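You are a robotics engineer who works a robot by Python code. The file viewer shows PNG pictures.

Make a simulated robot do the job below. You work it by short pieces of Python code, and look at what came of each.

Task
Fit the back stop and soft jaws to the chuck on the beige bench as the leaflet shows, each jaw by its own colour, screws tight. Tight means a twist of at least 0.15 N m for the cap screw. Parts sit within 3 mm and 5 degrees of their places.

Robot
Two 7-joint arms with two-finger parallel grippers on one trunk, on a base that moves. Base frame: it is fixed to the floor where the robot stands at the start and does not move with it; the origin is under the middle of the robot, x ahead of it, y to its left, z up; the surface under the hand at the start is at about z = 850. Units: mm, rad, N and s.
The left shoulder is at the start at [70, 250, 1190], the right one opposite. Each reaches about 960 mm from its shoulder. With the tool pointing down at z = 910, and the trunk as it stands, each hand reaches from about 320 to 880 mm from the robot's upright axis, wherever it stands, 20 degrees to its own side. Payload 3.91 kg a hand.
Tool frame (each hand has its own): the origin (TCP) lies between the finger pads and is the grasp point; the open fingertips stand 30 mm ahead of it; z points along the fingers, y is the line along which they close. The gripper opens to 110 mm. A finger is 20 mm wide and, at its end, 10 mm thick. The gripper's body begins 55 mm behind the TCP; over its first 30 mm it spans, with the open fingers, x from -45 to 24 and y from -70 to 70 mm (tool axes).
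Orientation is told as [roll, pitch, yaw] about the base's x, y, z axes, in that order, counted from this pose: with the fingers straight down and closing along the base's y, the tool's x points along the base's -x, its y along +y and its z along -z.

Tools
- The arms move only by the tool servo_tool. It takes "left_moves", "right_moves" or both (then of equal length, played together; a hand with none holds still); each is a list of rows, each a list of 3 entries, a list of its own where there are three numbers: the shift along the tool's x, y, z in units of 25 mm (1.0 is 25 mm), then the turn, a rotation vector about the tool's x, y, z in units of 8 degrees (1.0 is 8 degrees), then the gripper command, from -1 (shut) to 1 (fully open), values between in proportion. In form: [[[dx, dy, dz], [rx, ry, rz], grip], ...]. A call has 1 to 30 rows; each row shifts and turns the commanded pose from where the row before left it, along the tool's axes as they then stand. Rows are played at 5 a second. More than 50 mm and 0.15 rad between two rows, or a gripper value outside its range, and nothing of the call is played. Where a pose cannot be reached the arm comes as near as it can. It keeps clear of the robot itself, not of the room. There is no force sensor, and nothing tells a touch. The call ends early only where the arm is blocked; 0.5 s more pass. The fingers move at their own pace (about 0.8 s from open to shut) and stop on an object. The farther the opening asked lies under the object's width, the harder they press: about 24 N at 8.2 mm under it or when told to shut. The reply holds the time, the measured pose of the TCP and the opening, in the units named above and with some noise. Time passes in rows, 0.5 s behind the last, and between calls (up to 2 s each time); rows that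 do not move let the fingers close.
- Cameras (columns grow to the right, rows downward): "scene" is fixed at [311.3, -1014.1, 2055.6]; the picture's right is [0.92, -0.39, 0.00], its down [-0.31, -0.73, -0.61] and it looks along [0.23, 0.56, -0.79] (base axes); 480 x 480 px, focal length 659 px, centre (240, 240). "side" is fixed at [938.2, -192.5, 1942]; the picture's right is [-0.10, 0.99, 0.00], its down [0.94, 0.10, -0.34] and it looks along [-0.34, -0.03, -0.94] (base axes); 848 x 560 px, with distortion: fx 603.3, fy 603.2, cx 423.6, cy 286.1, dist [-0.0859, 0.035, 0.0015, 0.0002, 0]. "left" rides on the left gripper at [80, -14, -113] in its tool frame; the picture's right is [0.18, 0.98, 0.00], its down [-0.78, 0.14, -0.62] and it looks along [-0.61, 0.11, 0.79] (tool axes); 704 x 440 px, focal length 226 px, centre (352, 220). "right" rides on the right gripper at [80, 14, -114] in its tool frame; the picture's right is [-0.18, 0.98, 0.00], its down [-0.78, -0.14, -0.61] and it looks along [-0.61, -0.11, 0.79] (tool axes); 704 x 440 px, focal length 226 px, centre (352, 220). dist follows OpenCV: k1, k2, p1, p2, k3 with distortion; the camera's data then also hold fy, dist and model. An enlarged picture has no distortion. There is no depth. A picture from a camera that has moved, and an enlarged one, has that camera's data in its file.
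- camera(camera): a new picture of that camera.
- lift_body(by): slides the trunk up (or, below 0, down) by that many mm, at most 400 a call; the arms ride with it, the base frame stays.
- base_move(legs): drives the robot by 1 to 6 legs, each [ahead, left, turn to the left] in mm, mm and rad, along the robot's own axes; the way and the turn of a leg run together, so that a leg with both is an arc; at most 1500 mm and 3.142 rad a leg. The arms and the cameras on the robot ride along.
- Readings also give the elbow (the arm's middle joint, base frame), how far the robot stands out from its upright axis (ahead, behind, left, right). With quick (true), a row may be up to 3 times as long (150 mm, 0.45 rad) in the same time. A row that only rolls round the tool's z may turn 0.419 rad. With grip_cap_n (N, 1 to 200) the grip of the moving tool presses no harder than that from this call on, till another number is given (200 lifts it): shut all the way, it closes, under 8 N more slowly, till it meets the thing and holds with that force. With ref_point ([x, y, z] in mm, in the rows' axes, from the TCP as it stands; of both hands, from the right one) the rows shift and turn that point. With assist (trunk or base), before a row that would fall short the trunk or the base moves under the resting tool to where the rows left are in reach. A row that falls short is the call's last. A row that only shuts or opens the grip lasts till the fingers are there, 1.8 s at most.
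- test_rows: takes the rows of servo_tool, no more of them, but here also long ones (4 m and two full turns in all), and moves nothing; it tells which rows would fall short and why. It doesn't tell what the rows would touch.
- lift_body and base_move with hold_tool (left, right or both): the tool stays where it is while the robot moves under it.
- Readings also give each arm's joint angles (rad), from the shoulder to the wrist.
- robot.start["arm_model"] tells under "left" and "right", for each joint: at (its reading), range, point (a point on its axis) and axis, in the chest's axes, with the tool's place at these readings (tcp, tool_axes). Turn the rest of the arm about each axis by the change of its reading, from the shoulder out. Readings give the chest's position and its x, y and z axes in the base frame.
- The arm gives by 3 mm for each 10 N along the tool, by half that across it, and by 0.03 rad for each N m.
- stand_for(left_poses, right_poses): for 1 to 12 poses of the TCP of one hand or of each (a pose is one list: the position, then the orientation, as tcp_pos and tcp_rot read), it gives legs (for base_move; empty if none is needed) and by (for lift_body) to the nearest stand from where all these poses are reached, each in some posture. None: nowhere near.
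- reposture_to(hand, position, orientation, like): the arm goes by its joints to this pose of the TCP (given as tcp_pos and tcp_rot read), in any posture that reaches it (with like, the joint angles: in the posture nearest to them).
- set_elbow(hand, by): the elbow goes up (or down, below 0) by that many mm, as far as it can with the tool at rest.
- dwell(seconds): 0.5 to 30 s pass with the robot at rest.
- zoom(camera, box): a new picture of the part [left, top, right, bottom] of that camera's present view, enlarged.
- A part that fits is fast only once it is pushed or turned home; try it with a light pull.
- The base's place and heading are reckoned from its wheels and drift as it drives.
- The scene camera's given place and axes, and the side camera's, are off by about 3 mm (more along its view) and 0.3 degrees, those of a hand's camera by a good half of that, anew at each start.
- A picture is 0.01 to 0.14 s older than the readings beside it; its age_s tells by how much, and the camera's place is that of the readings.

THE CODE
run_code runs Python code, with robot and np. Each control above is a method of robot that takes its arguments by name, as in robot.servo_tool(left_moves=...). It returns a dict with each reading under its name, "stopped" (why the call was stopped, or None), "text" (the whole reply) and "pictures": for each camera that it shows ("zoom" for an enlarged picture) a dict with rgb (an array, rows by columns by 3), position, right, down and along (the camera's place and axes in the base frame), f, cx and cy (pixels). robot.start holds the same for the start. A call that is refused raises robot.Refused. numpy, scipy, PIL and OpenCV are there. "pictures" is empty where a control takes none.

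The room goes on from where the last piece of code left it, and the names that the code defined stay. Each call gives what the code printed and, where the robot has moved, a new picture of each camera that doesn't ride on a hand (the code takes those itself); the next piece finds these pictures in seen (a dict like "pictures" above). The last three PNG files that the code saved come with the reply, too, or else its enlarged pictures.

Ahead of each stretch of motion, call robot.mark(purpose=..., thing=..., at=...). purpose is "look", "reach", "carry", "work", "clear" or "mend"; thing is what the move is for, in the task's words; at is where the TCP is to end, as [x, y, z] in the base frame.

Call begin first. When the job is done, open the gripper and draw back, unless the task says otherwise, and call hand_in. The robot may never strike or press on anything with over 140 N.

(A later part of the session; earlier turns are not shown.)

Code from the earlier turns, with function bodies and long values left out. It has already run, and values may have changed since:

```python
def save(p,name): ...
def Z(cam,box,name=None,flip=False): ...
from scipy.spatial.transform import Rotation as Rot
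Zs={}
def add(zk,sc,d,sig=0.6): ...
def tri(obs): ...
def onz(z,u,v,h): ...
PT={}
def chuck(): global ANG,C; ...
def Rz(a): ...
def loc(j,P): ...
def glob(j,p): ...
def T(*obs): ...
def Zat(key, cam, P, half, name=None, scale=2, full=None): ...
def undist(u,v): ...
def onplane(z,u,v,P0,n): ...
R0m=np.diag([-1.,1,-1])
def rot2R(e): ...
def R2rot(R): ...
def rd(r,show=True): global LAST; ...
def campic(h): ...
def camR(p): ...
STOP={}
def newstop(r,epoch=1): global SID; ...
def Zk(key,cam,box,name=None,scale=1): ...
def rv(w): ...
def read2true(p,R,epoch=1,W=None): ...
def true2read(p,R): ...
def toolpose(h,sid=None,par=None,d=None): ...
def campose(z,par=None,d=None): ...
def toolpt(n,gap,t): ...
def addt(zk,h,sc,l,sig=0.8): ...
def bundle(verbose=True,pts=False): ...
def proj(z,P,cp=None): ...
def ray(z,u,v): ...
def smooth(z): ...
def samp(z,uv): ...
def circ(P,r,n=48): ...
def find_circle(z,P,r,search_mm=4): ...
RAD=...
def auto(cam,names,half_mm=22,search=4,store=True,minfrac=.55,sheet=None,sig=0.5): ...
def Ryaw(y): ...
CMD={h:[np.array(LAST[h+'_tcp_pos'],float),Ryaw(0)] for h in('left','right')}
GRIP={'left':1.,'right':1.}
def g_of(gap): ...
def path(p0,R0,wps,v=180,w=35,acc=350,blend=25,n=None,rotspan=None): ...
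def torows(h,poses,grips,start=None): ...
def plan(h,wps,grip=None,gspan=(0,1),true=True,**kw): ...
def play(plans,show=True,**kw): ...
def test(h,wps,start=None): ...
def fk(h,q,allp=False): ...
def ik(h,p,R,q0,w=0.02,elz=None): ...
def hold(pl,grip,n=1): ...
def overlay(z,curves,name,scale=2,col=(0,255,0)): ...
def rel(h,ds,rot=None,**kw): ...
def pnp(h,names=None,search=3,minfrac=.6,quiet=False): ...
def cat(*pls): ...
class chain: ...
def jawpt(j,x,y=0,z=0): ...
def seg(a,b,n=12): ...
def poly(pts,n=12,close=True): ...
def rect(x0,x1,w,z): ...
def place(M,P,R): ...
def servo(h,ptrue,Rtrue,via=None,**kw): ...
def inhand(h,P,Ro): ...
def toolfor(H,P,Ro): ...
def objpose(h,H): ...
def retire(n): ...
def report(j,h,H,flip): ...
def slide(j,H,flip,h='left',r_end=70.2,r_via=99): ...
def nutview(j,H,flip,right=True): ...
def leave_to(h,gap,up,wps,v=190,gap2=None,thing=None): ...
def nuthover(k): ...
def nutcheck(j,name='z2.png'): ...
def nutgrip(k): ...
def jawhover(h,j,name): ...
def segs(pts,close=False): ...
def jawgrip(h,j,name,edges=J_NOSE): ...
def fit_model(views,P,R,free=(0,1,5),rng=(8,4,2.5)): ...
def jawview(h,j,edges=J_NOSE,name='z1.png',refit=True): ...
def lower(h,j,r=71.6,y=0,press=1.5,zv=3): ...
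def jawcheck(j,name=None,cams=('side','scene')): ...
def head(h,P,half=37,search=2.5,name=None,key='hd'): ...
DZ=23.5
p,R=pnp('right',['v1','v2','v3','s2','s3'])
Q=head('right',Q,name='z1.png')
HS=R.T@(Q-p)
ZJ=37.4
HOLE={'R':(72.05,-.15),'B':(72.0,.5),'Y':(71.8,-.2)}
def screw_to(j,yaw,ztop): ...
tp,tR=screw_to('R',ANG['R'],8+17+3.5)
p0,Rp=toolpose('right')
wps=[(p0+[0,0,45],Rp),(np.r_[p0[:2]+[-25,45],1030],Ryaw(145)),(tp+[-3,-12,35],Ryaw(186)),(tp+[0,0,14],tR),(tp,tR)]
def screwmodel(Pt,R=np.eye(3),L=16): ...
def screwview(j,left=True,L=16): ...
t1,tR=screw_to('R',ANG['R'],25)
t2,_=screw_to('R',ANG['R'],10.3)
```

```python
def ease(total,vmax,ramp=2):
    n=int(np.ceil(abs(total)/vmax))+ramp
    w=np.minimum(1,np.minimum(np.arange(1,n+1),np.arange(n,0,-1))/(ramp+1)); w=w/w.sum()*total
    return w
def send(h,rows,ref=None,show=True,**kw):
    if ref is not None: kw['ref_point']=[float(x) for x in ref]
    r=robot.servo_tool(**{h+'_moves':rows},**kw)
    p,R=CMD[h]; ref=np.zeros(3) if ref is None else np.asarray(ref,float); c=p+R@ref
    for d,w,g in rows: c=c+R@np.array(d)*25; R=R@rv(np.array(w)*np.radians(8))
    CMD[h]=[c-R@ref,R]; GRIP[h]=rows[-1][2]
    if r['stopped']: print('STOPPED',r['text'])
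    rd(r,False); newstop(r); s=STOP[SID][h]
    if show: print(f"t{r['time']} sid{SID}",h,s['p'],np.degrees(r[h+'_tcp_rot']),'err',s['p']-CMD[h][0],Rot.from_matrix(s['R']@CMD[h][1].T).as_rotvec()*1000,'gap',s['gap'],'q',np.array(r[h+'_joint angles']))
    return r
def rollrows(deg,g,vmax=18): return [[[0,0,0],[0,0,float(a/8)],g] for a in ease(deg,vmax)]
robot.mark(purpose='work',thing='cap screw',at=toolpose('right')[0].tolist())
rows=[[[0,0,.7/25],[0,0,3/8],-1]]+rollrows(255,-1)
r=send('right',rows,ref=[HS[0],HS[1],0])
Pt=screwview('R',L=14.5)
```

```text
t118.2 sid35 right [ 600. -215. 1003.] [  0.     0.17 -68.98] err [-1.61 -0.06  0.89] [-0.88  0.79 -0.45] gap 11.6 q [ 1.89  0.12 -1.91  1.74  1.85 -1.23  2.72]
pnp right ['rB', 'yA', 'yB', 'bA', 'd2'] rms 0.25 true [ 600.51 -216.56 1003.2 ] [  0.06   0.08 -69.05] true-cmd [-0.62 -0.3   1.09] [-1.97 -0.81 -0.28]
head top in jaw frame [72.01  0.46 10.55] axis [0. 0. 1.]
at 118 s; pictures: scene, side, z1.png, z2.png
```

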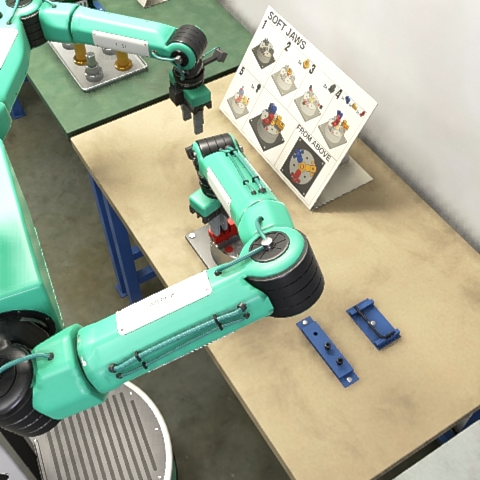

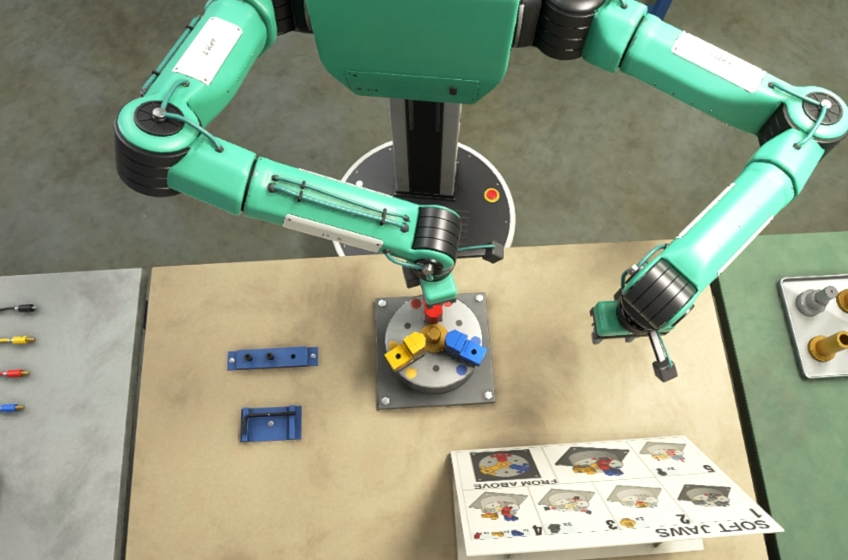

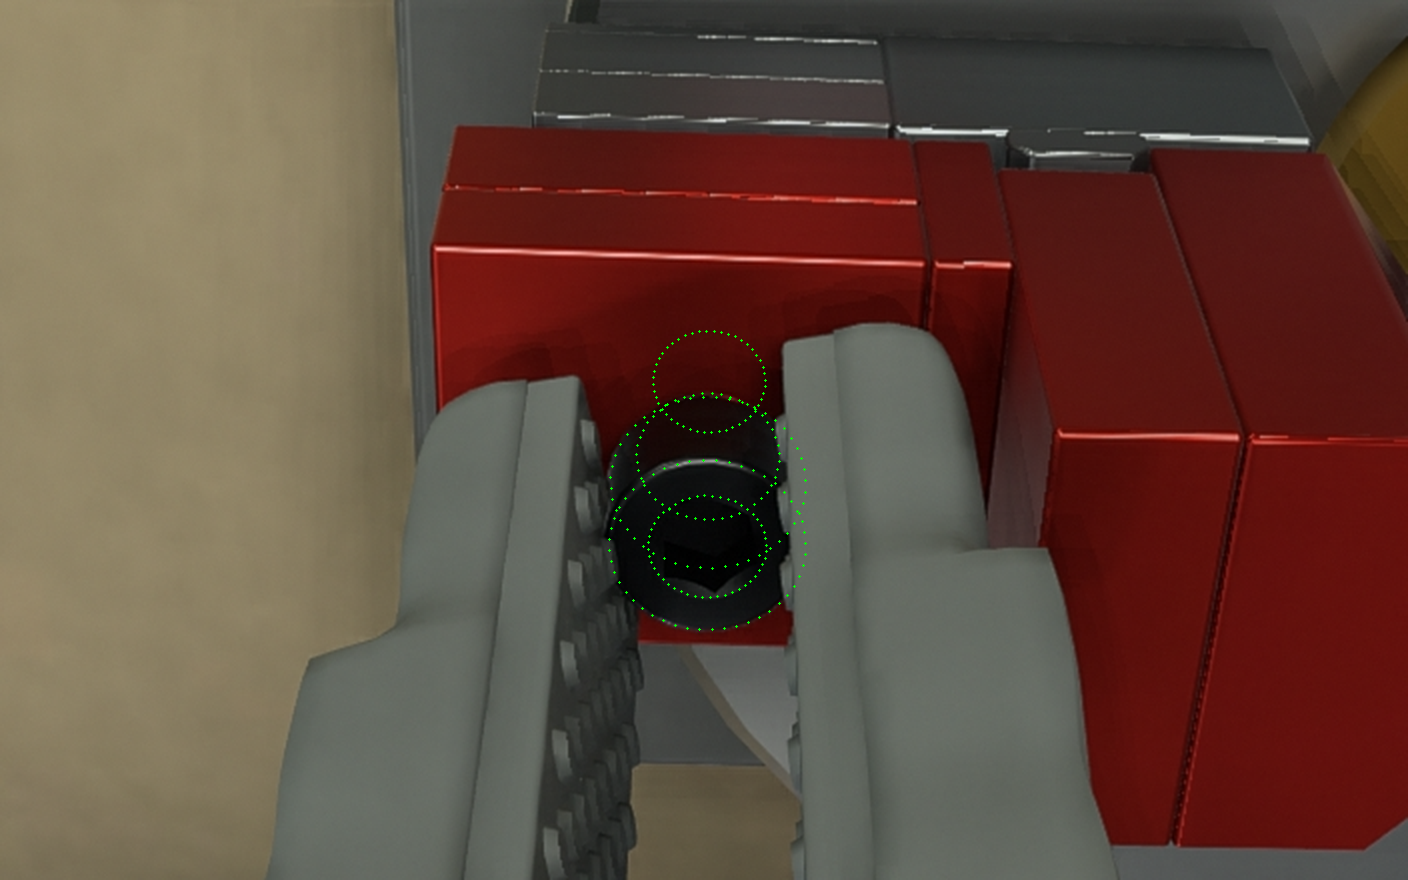

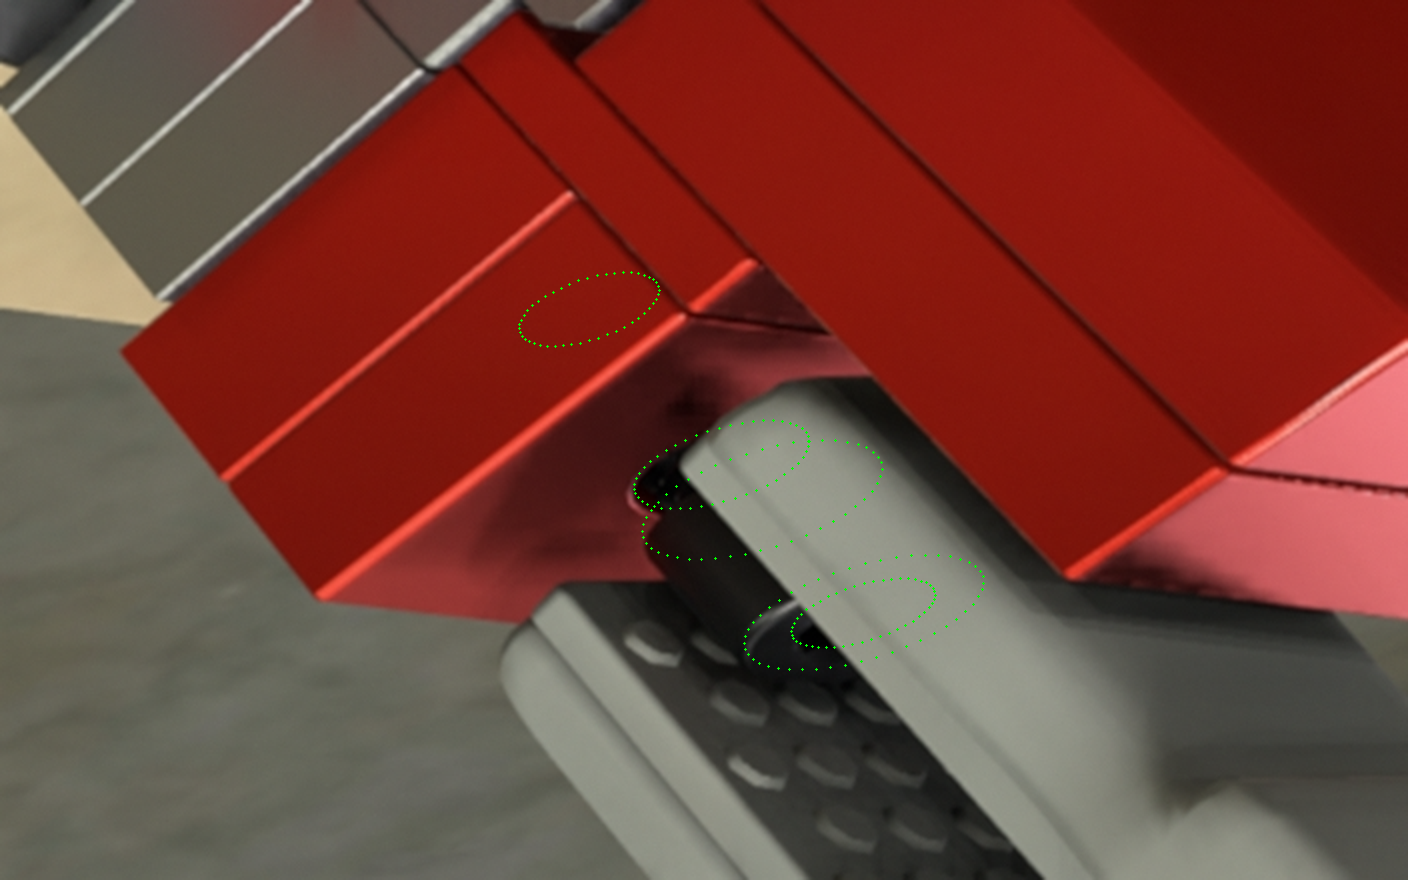

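```python
def cmdyaw(h): return np.degrees(R2rot(read2true(*CMD[h])[1])[2])
def lin(h,R,d,n,g,rz=0):
    """n rows shifting by d (base axes) at fixed attitude"""
    w=np.sin(np.pi*(np.arange(n)+.5)/n); w/=w.sum(); dt=R.T@np.asarray(d,float)/25
    return [[(dt*x).tolist(),[0,0,0],g] for x in w]
def rewind(j,back,out=0.5,pre=0,gap1=14.8,gap2=18,ztop=None,hover=1.0):
    """release, lift over the step, roll back (deg), come down centred on the head"""
    h='right'; p,R=toolpose(h); Rc=CMD[h][1]; lag=p-read2true(*CMD[h])[0]; rad=Rz(ANG[j])[:,0]
    Pt=p+R@HS; rows=[]
    if pre: rows+=[[[0,0,0],[0,0,pre/8],-1]]; Rc=Rc@rv([0,0,np.radians(pre)])
    d0=np.r_[(Pt-p)[:2],lag[2]]+rad*out           # unload and centre on the head
    rows+=[[(Rc.T@d0/25).tolist(),[0,0,0],g_of(gap1)]]+[[[0,0,0],[0,0,0],g_of(gap1)]]
    up=C[2]+ZJ+24.5+30-p[2]
    rows+=lin(h,Rc,[0,0,up],3,g_of(gap1))
    rows+=rollrows(-back,g_of(gap2),22); Rc=Rc@rv([0,0,-np.radians(back)])
    rows+=lin(h,Rc,np.r_[0,0,-up+(Pt[2]+DZ-p[2])]-rad*out,4,g_of(gap2))
    print('rows',len(rows)); return send(h,rows),Pt
r,Pt=rewind('R',292,pre=9)
p,R=pnp('right',minfrac=.5); Q=head('right',Pt,name='z1.png'); print('head',loc('R',Q)-[0,0,ZJ],'in tool',R.T@(Q-p))
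pnp('left',quiet=True); z=Zat('sl','left',Pt-[0,0,6],24); overlay(z,screwmodel(Pt)[:3],'z2.png')
```

```text
rows 26
t123.8 sid36 right [ 602.2 -215.1 1005.8] [  -0.23    0.06 -146.05] err [0.48 0.33 2.67] [ 0.2   1.12 -1.54] gap 17.6 q [ 1.64  0.18 -1.64  1.74  1.63 -1.5  -2.17]
pnp right ['rB', 'bA', 'd1', 'd2'] rms 0.25 true [ 600.48 -216.68 1004.1 ] [  -0.24    0.06 -146.11] true-cmd [-0.76  0.06  0.97] [ 0.4   1.29 -1.34]
head fit 0.83 -0.04
head [73.48  0.28 10.55] in tool [-1.36 -0.3  24.47]
at 124 s; pictures: scene, side, z1.png, z2.png
```

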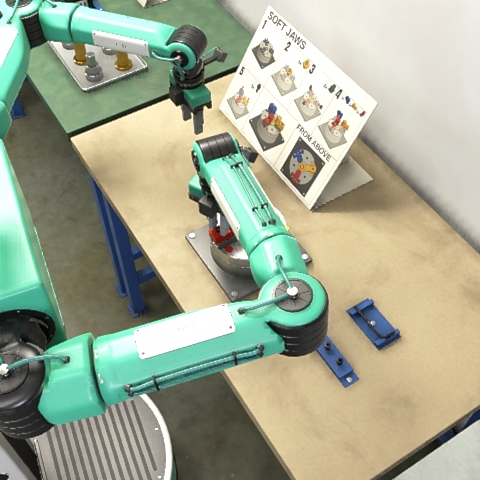

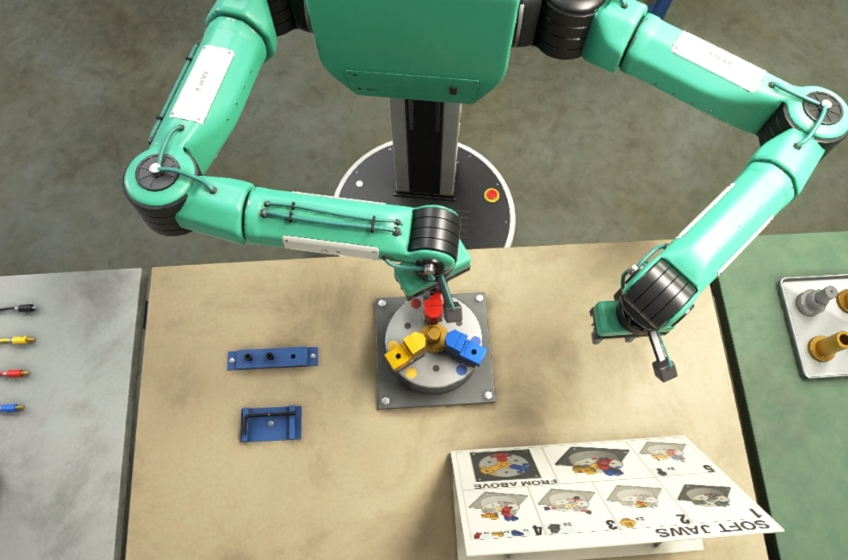

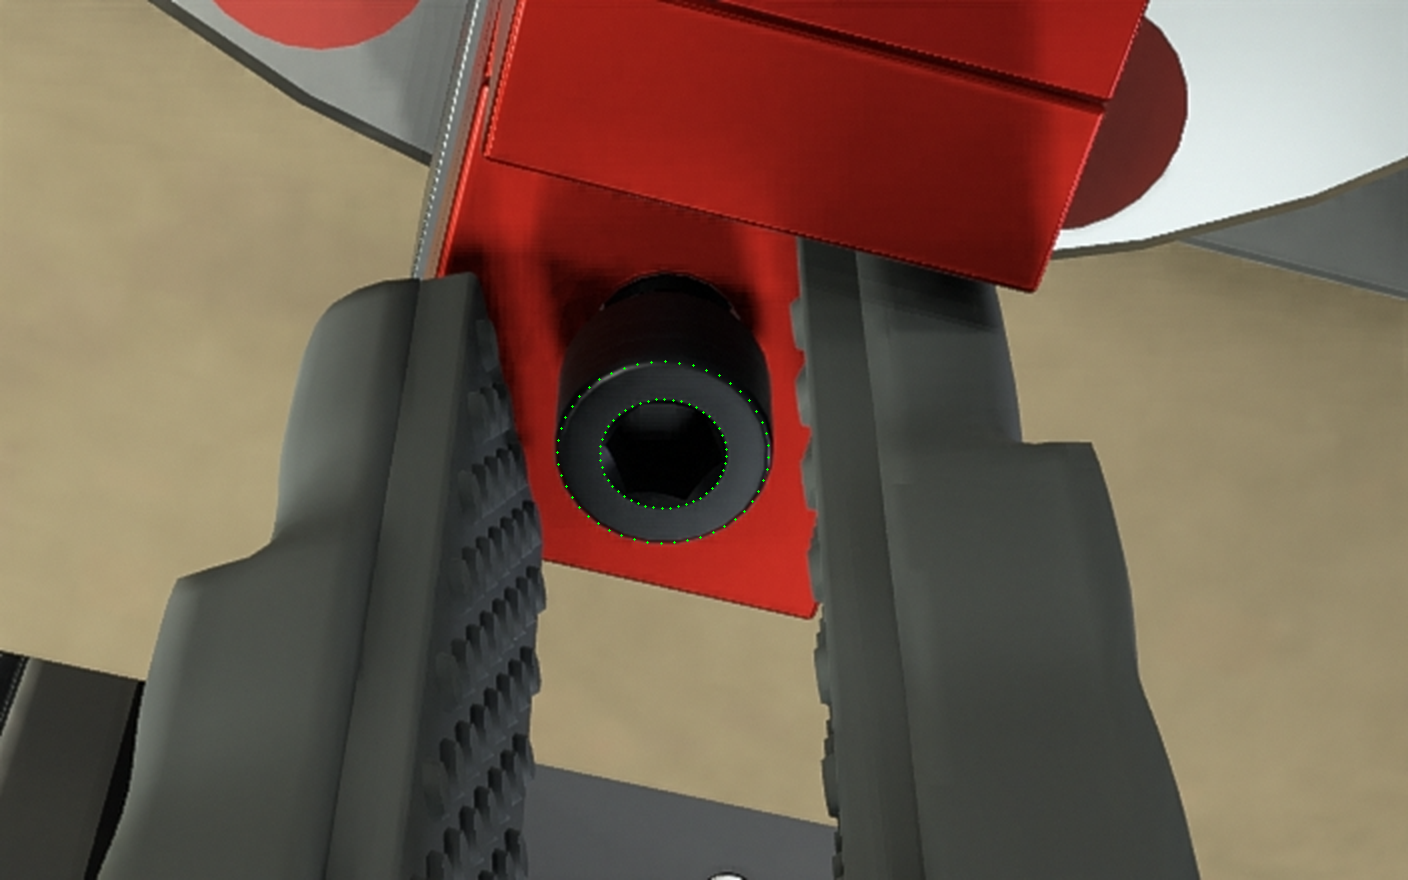

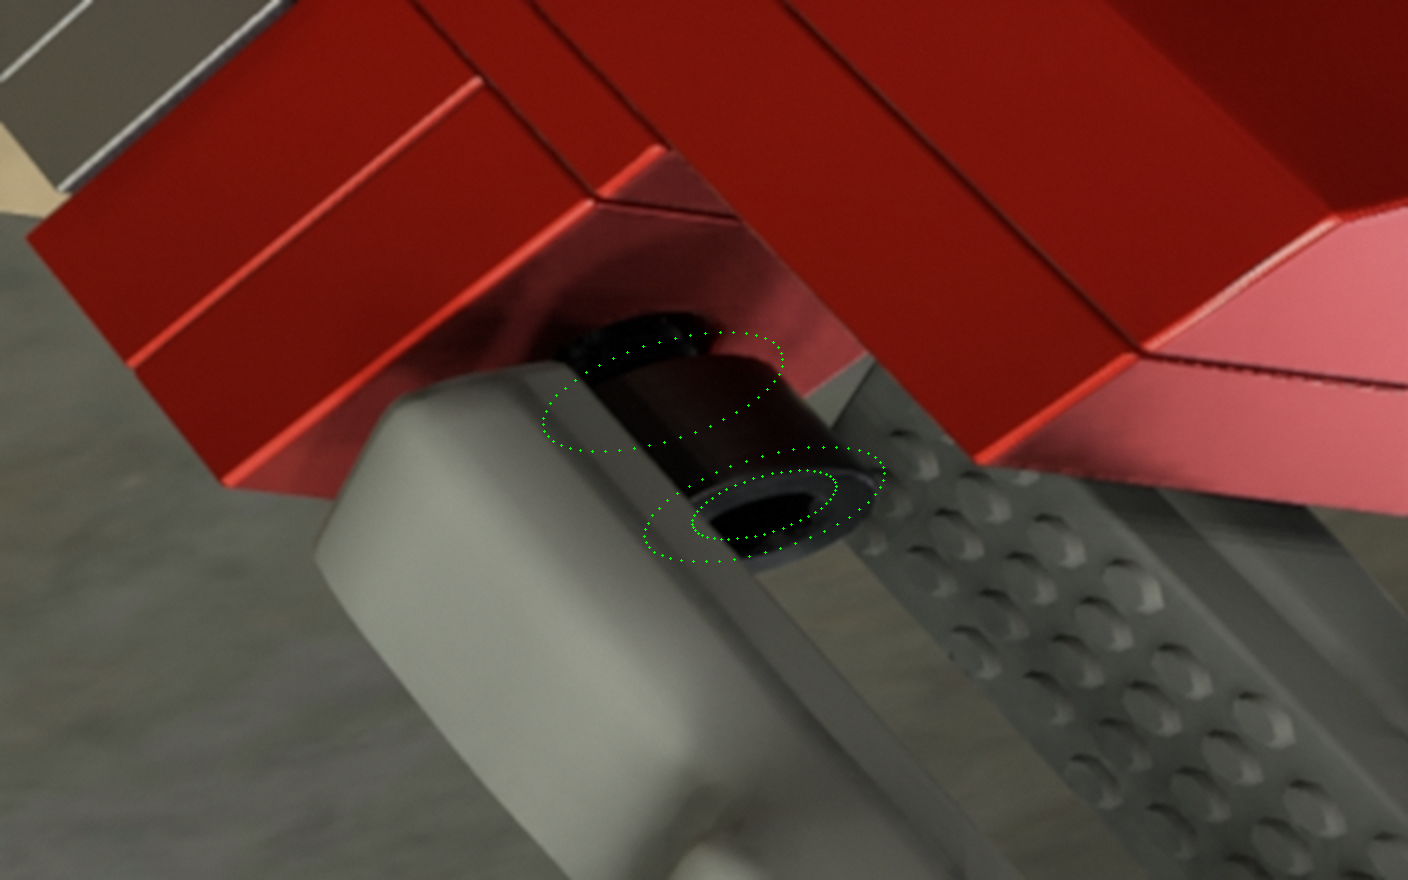

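```python
def head3(P,cams=('right','left'),names=('z1.png','z2.png'),search=2.0):
    ob=[];zs=[]
    for cam in cams:
        z=Zat('h3'+cam,cam,P,{'right':30,'left':18,'side':10,'scene':10}[cam]); c,fr,dr,o=find_circle(z,P,3.78,search); ob.append((z,*c)); zs.append(z); print(cam,round(fr,2),round(dr,2),o)
    Q=tri(ob)
    for z,n in zip(zs,names): 
        z2=dict(z); z2['rgb']=np.clip(255*(z['rgb']/255.)**.55,0,255).astype(np.uint8); overlay(z2,screwmodel(Q)[:3],n)
    return Q
Q=head3(Pt+[0,0,1]+Rz(ANG['R'])@[.8,0,0]); print(loc('R',Q)-[0,0,ZJ])
P,Ro=fit_model([(Zs['hd'],[((17.85,-10,0),(17.85,10,0)),((-19.3,-13,21.9),(-19.3,13,21.9)),((-15,-14.8,0),(-5,-14.8,0))]),(Zs['sl'],[((17.85,-14.8,0),(-15,-14.8,0)),((17.85,-14.8,0),(17.85,-14.8,-19)),((-19.3,-14.8,2),(-19.3,-14.8,21))])],glob('R',[72.3,-.4,ZJ]),Rz(ANG['R']),free=(0,1,2)); print(loc('R',P))
```

```text
right 0.85 -0.03 [-0.34 -0.  ]
left 0.62 -0.06 [-0.32  0.01]
[72.92  0.13 11.53]
fit [-0.68  0.51 -0.46] [0. 0. 0.] n 138 med 0.56
[71.62  0.11 36.94]
at 124 s; pictures: z1.png, z2.png
```

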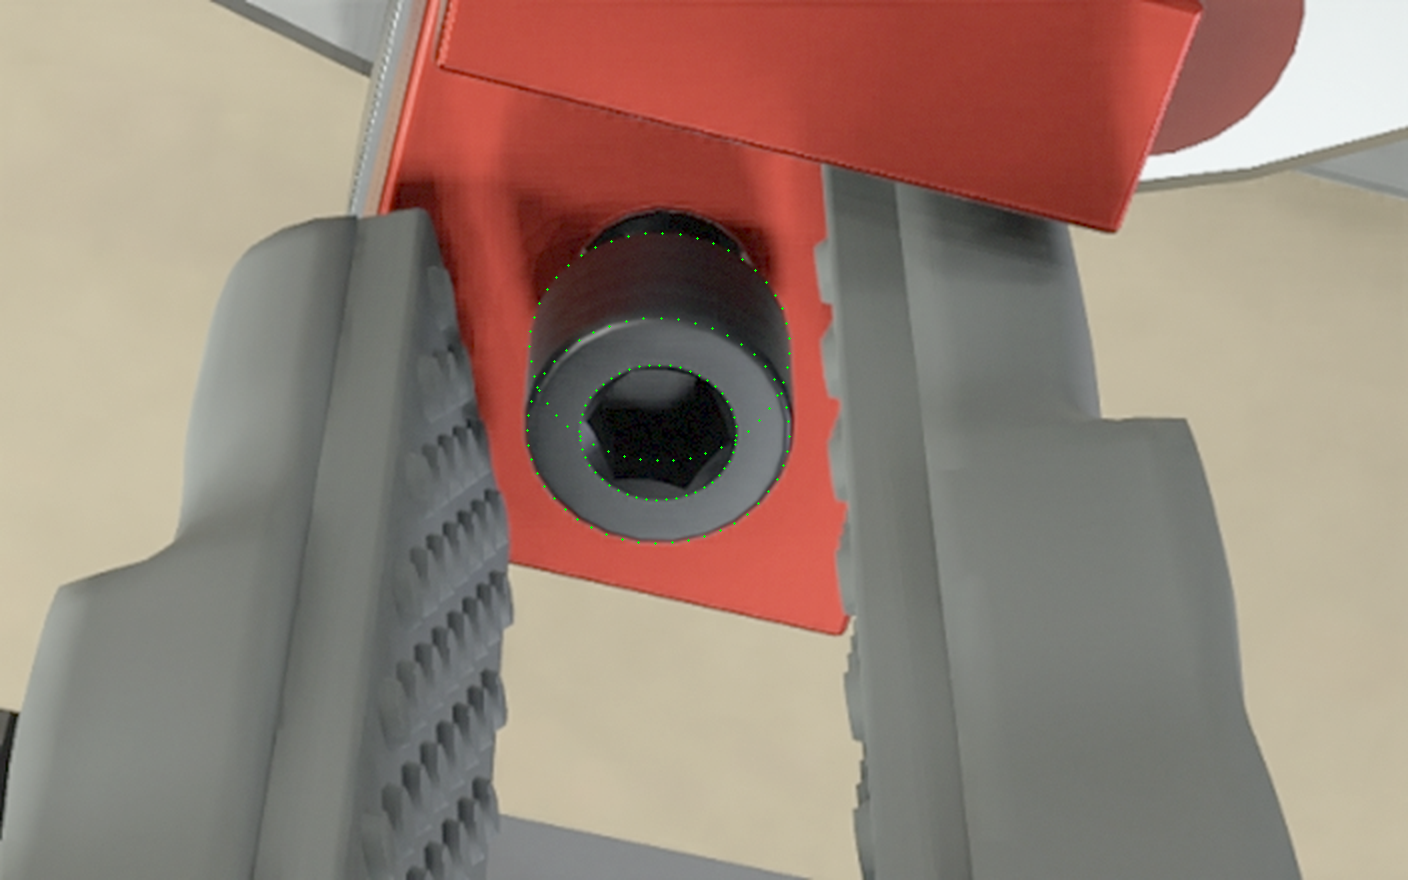

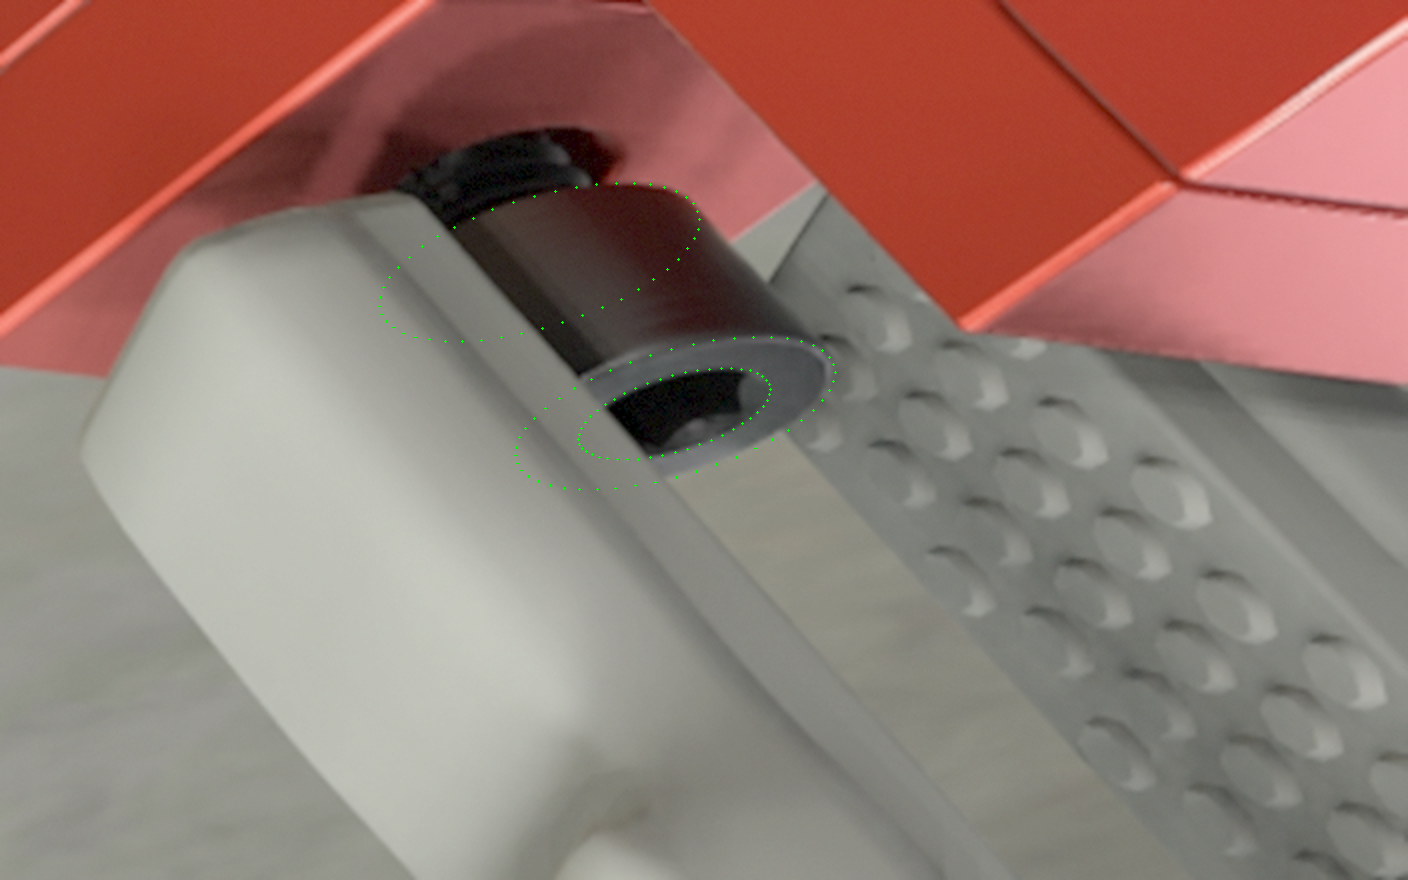

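```python
p,R=toolpose('right'); Rc=CMD['right'][1]; rad=Rz(ANG['R'])[:,0]
d=Q+[0,0,DZ]-p
r=send('right',[[(Rc.T@d/25).tolist(),[0,0,0],g_of(18)],[[0,0,0],[0,0,0],g_of(18)],[[0,0,0],[0,0,0],-1]])
p,R=pnp('right',minfrac=.5); pnp('left',quiet=True); Q=head3(Q); HS=R.T@(Q-p); print(loc('R',Q)-[0,0,ZJ],HS)
```

```text
t124.8 sid37 right [ 600.  -215.6 1003.3] [  -0.23   -0.06 -146.05] err [-0.92  0.    0.16] [-0.92  2.78 -1.54] gap 11.9 q [ 1.64  0.18 -1.64  1.74  1.63 -1.5  -2.17]
pnp right ['rB', 'bA', 'd1', 'd2'] rms 0.32 true [ 600.05 -217.22 1003.75] [  -0.18   -0.06 -146.08] true-cmd [-0.38 -0.3   0.61] [-1.75  2.35 -0.79]
right 0.98 -0.03 [ 0.36 -0.07]
left 0.12 -0.06 [ 1.9 -1.4]
[71.44  0.69 11.56] [ 1.02  0.7  23.11]
at 125 s; pictures: scene, side, z1.png, z2.png
```

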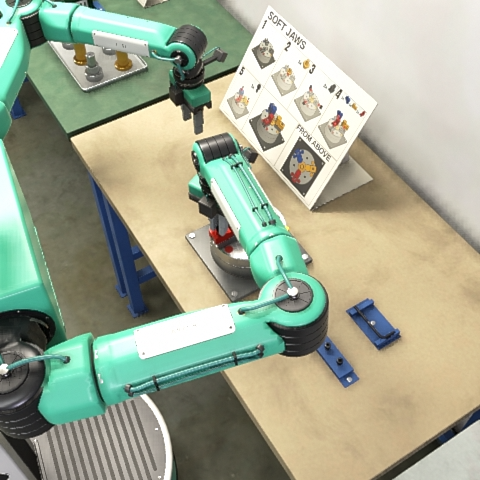

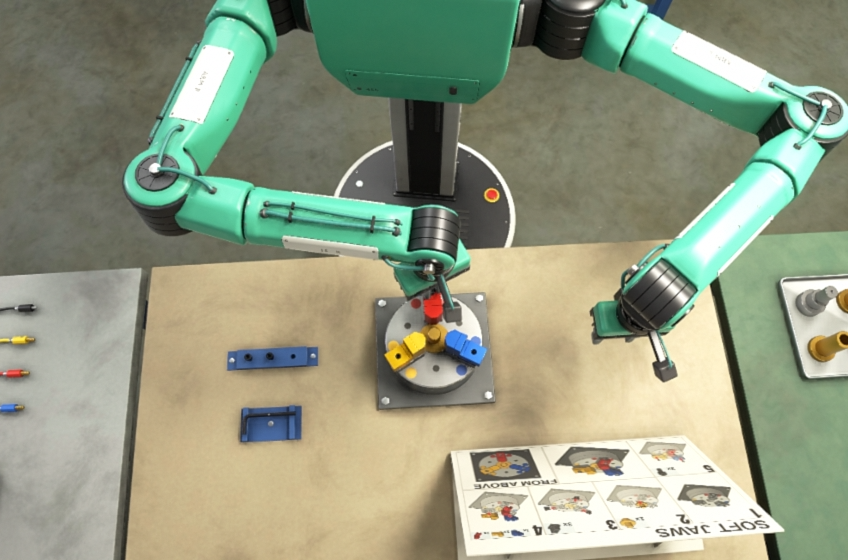

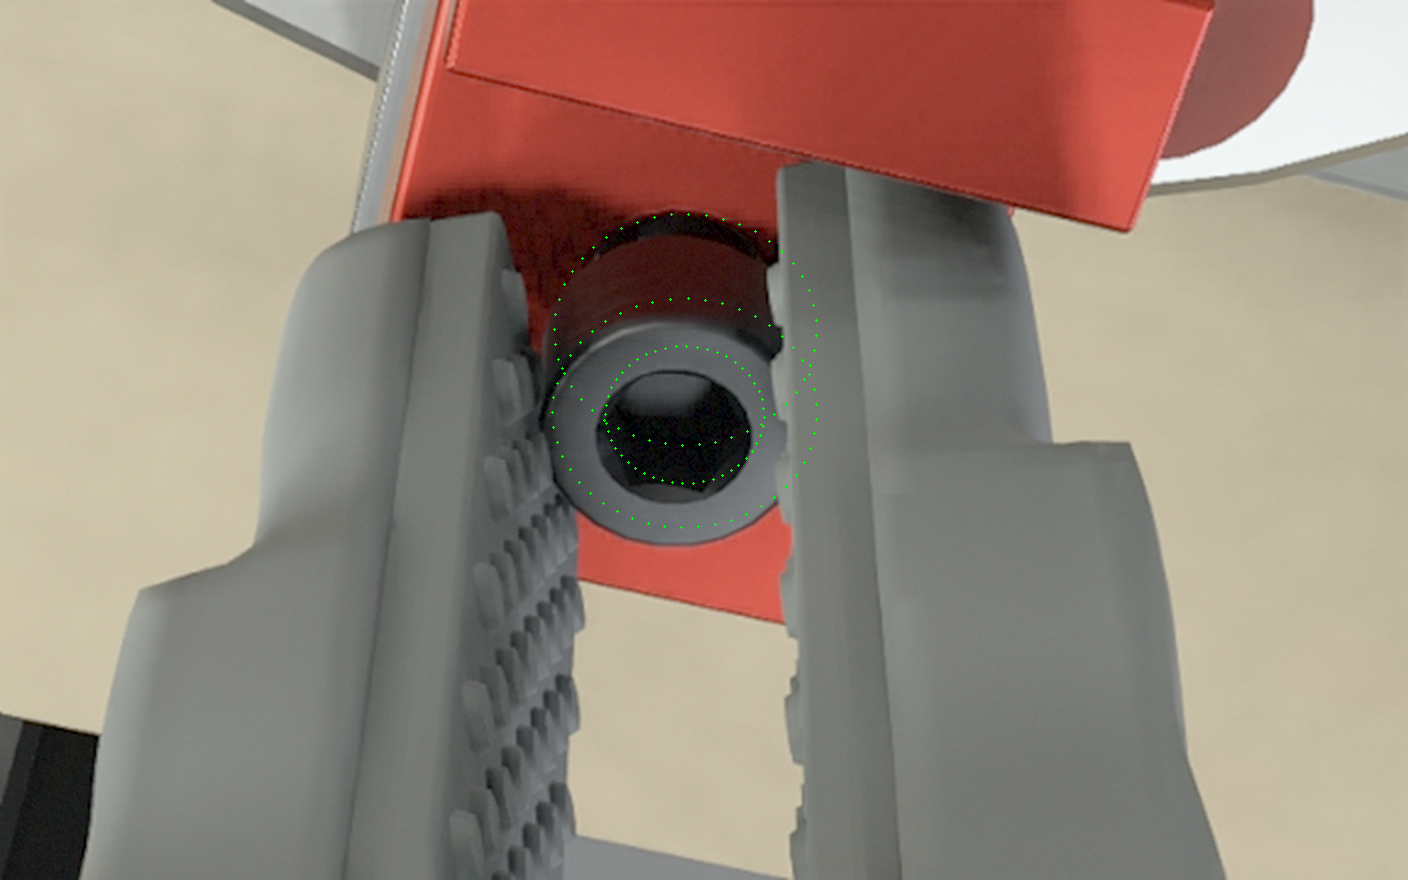

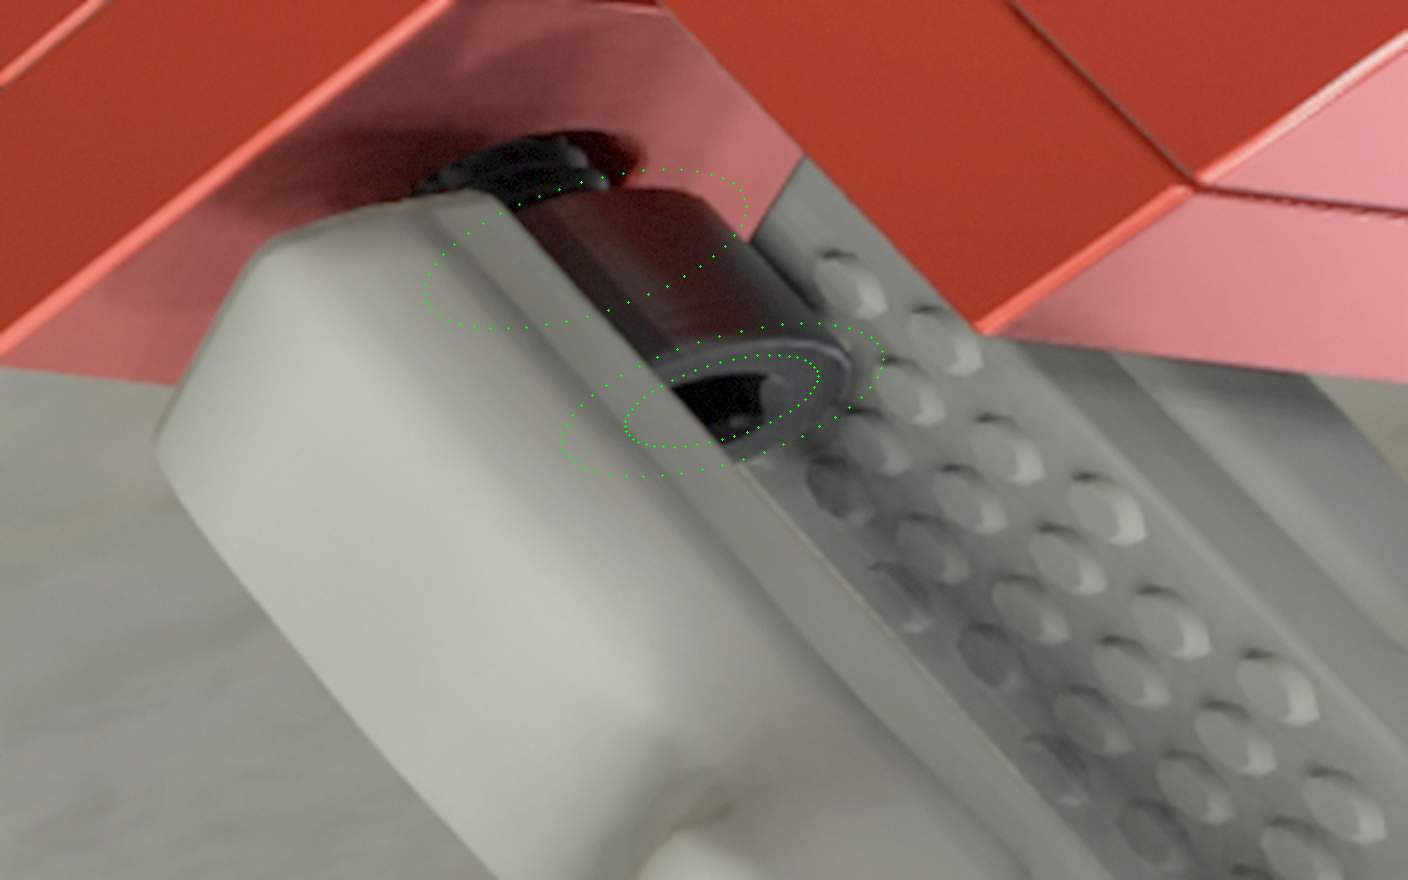

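```python
Q=head('right',glob('R',[72.9,.2,ZJ+11.53])); HS=R.T@(Q-p); print(loc('R',Q)-[0,0,ZJ],HS)
def stroke(j,deg,press=1.8,centre=None,vmax=18):
    p,R=toolpose('right'); Rc=CMD['right'][1]; Pt=p+R@HS
    d=np.r_[0,0,-press]
    if centre is not None: d=d+np.r_[(glob(j,[*centre,0])-Pt)[:2],0]
    rows=[[(Rc.T@d/50).tolist(),[0,0,1.5/8],-1]]*2+rollrows(deg-3,-1,vmax)
    return send('right',rows,ref=[HS[0],HS[1],0])
r=stroke('R',292,press=2.4,centre=(72.0,.2))
Pt=screwview('R',L=14.5)
```

```text
head fit 0.9 -0.04
[72.74  0.46 11.53] [-0.06 -0.06 23.15]
t129.3 sid38 right [ 600.4 -215.9 1004. ] [ -0.11   0.11 -78.21] err [-1.17 -0.75  3.26] [-2.14  2.09 -4.36] gap 11.9 q [ 1.81  0.15 -1.83  1.74  1.78 -1.32  2.9 ]
pnp right ['rB', 'yA', 'yB', 'bA', 'd2'] rms 0.29 true [ 600.61 -216.5  1002.77] [ -0.09   0.11 -78.03] true-cmd [-0.48 -0.03  2.04] [-2.1   1.7   0.03]
head top in jaw frame [72.04 -0.06 10.55] axis [-0.  0.  1.]
at 129 s; pictures: scene, side, z1.png, z2.png
```

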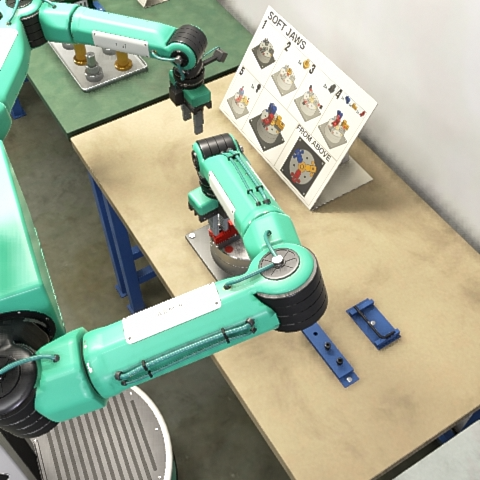

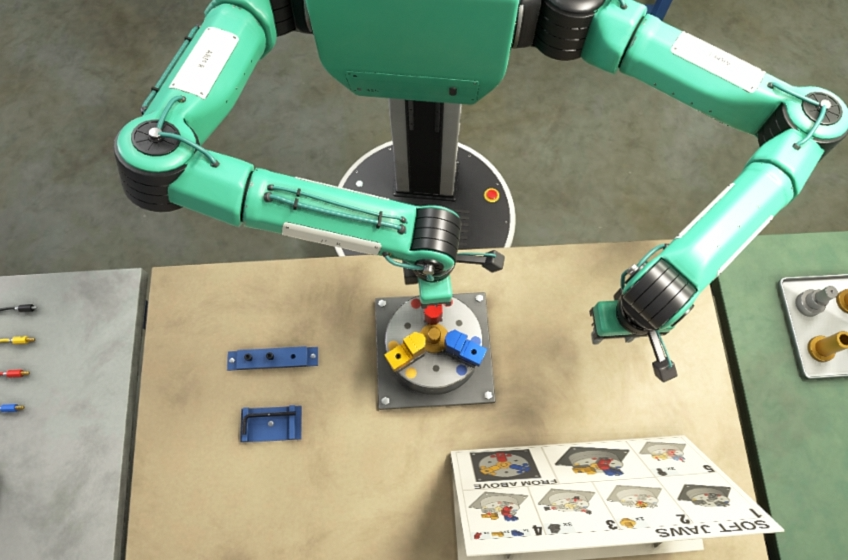

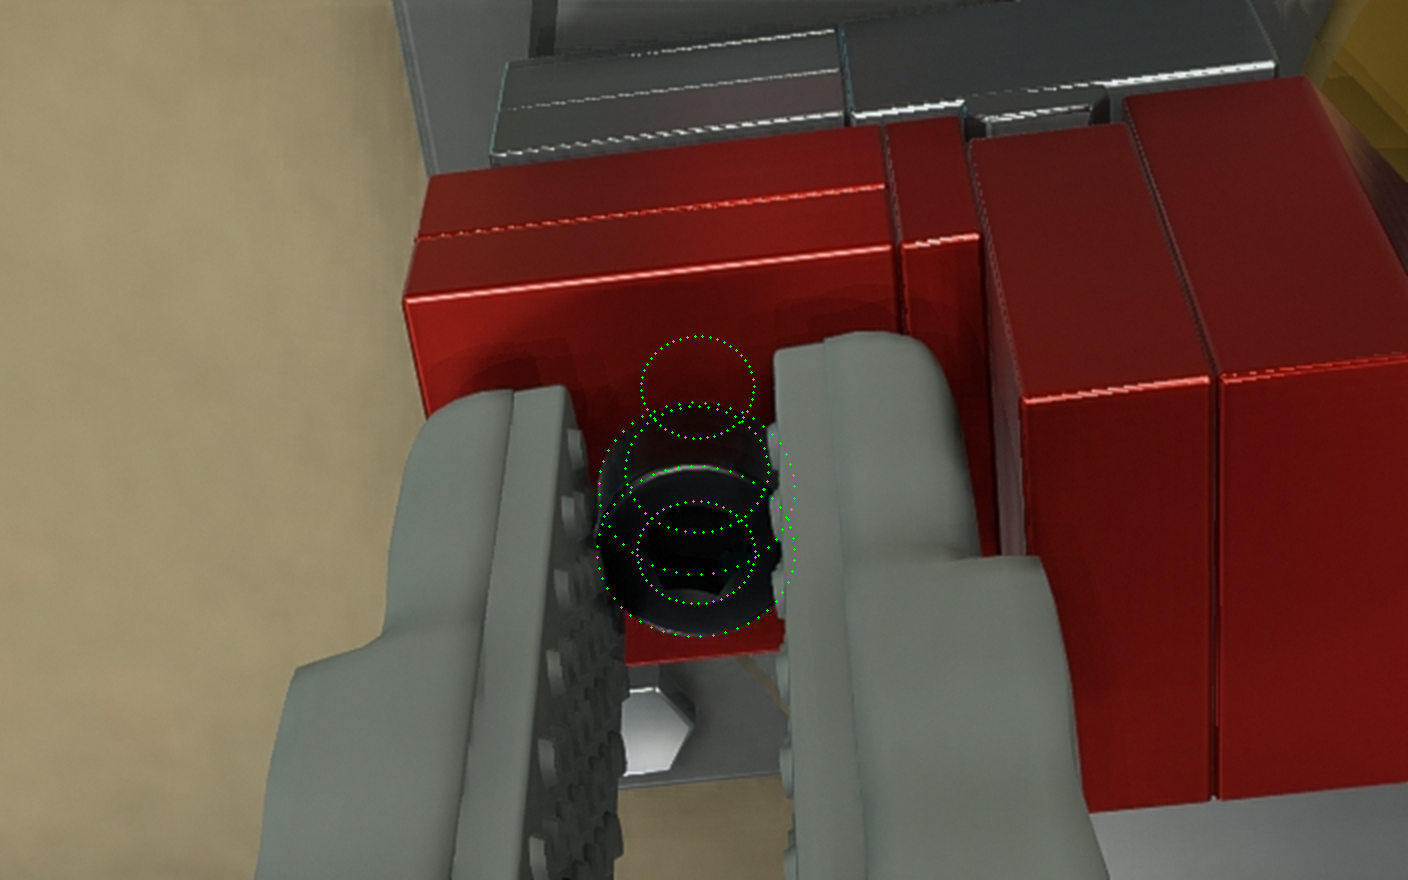

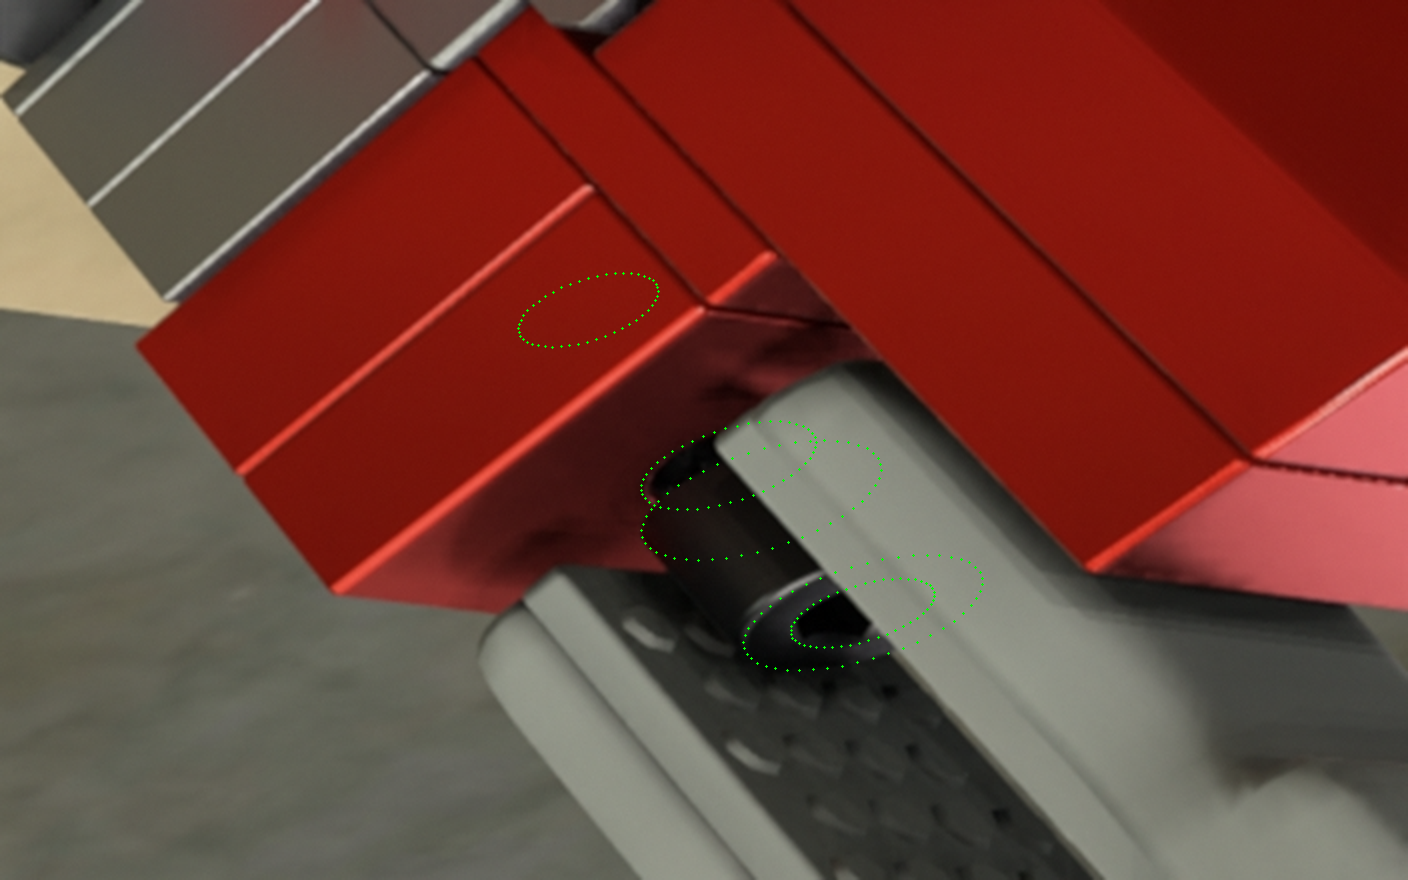

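```python
p,R=toolpose('right'); Rc=CMD['right'][1]
r=send('right',[[(Rc.T@np.array([0,0,1.7])/25).tolist(),[0,0,0],-1],[[0,0,0],[0,0,0],g_of(15.2)]])
p,R=pnp('right',minfrac=.5); pnp('left',quiet=True); Q=head3(Pt); print(loc('R',Q)-[0,0,ZJ],R.T@(Q-p))
```

```text
t130.2 sid39 right [ 600.1 -215.9 1004.4] [  0.     0.23 -77.92] err [-1.47 -0.75  1.96] [0.23 0.54 0.63] gap 15.1 q [ 1.81  0.15 -1.83  1.74  1.78 -1.31  2.9 ]
pnp right ['rB', 'yA', 'yB', 'bA', 'd2'] rms 0.30 true [ 600.34 -216.44 1002.94] [ -0.02   0.29 -78.02] true-cmd [-0.76  0.04  0.51] [1.18 1.08 0.2 ]
right 0.48 -0.09 [-0.15  0.04]
left 0.25 -0.02 [0.12 0.01]
[72.12  0.07 10.51] [-0.37  0.08 23.36]
at 130 s; pictures: scene, side, z1.png, z2.png
```

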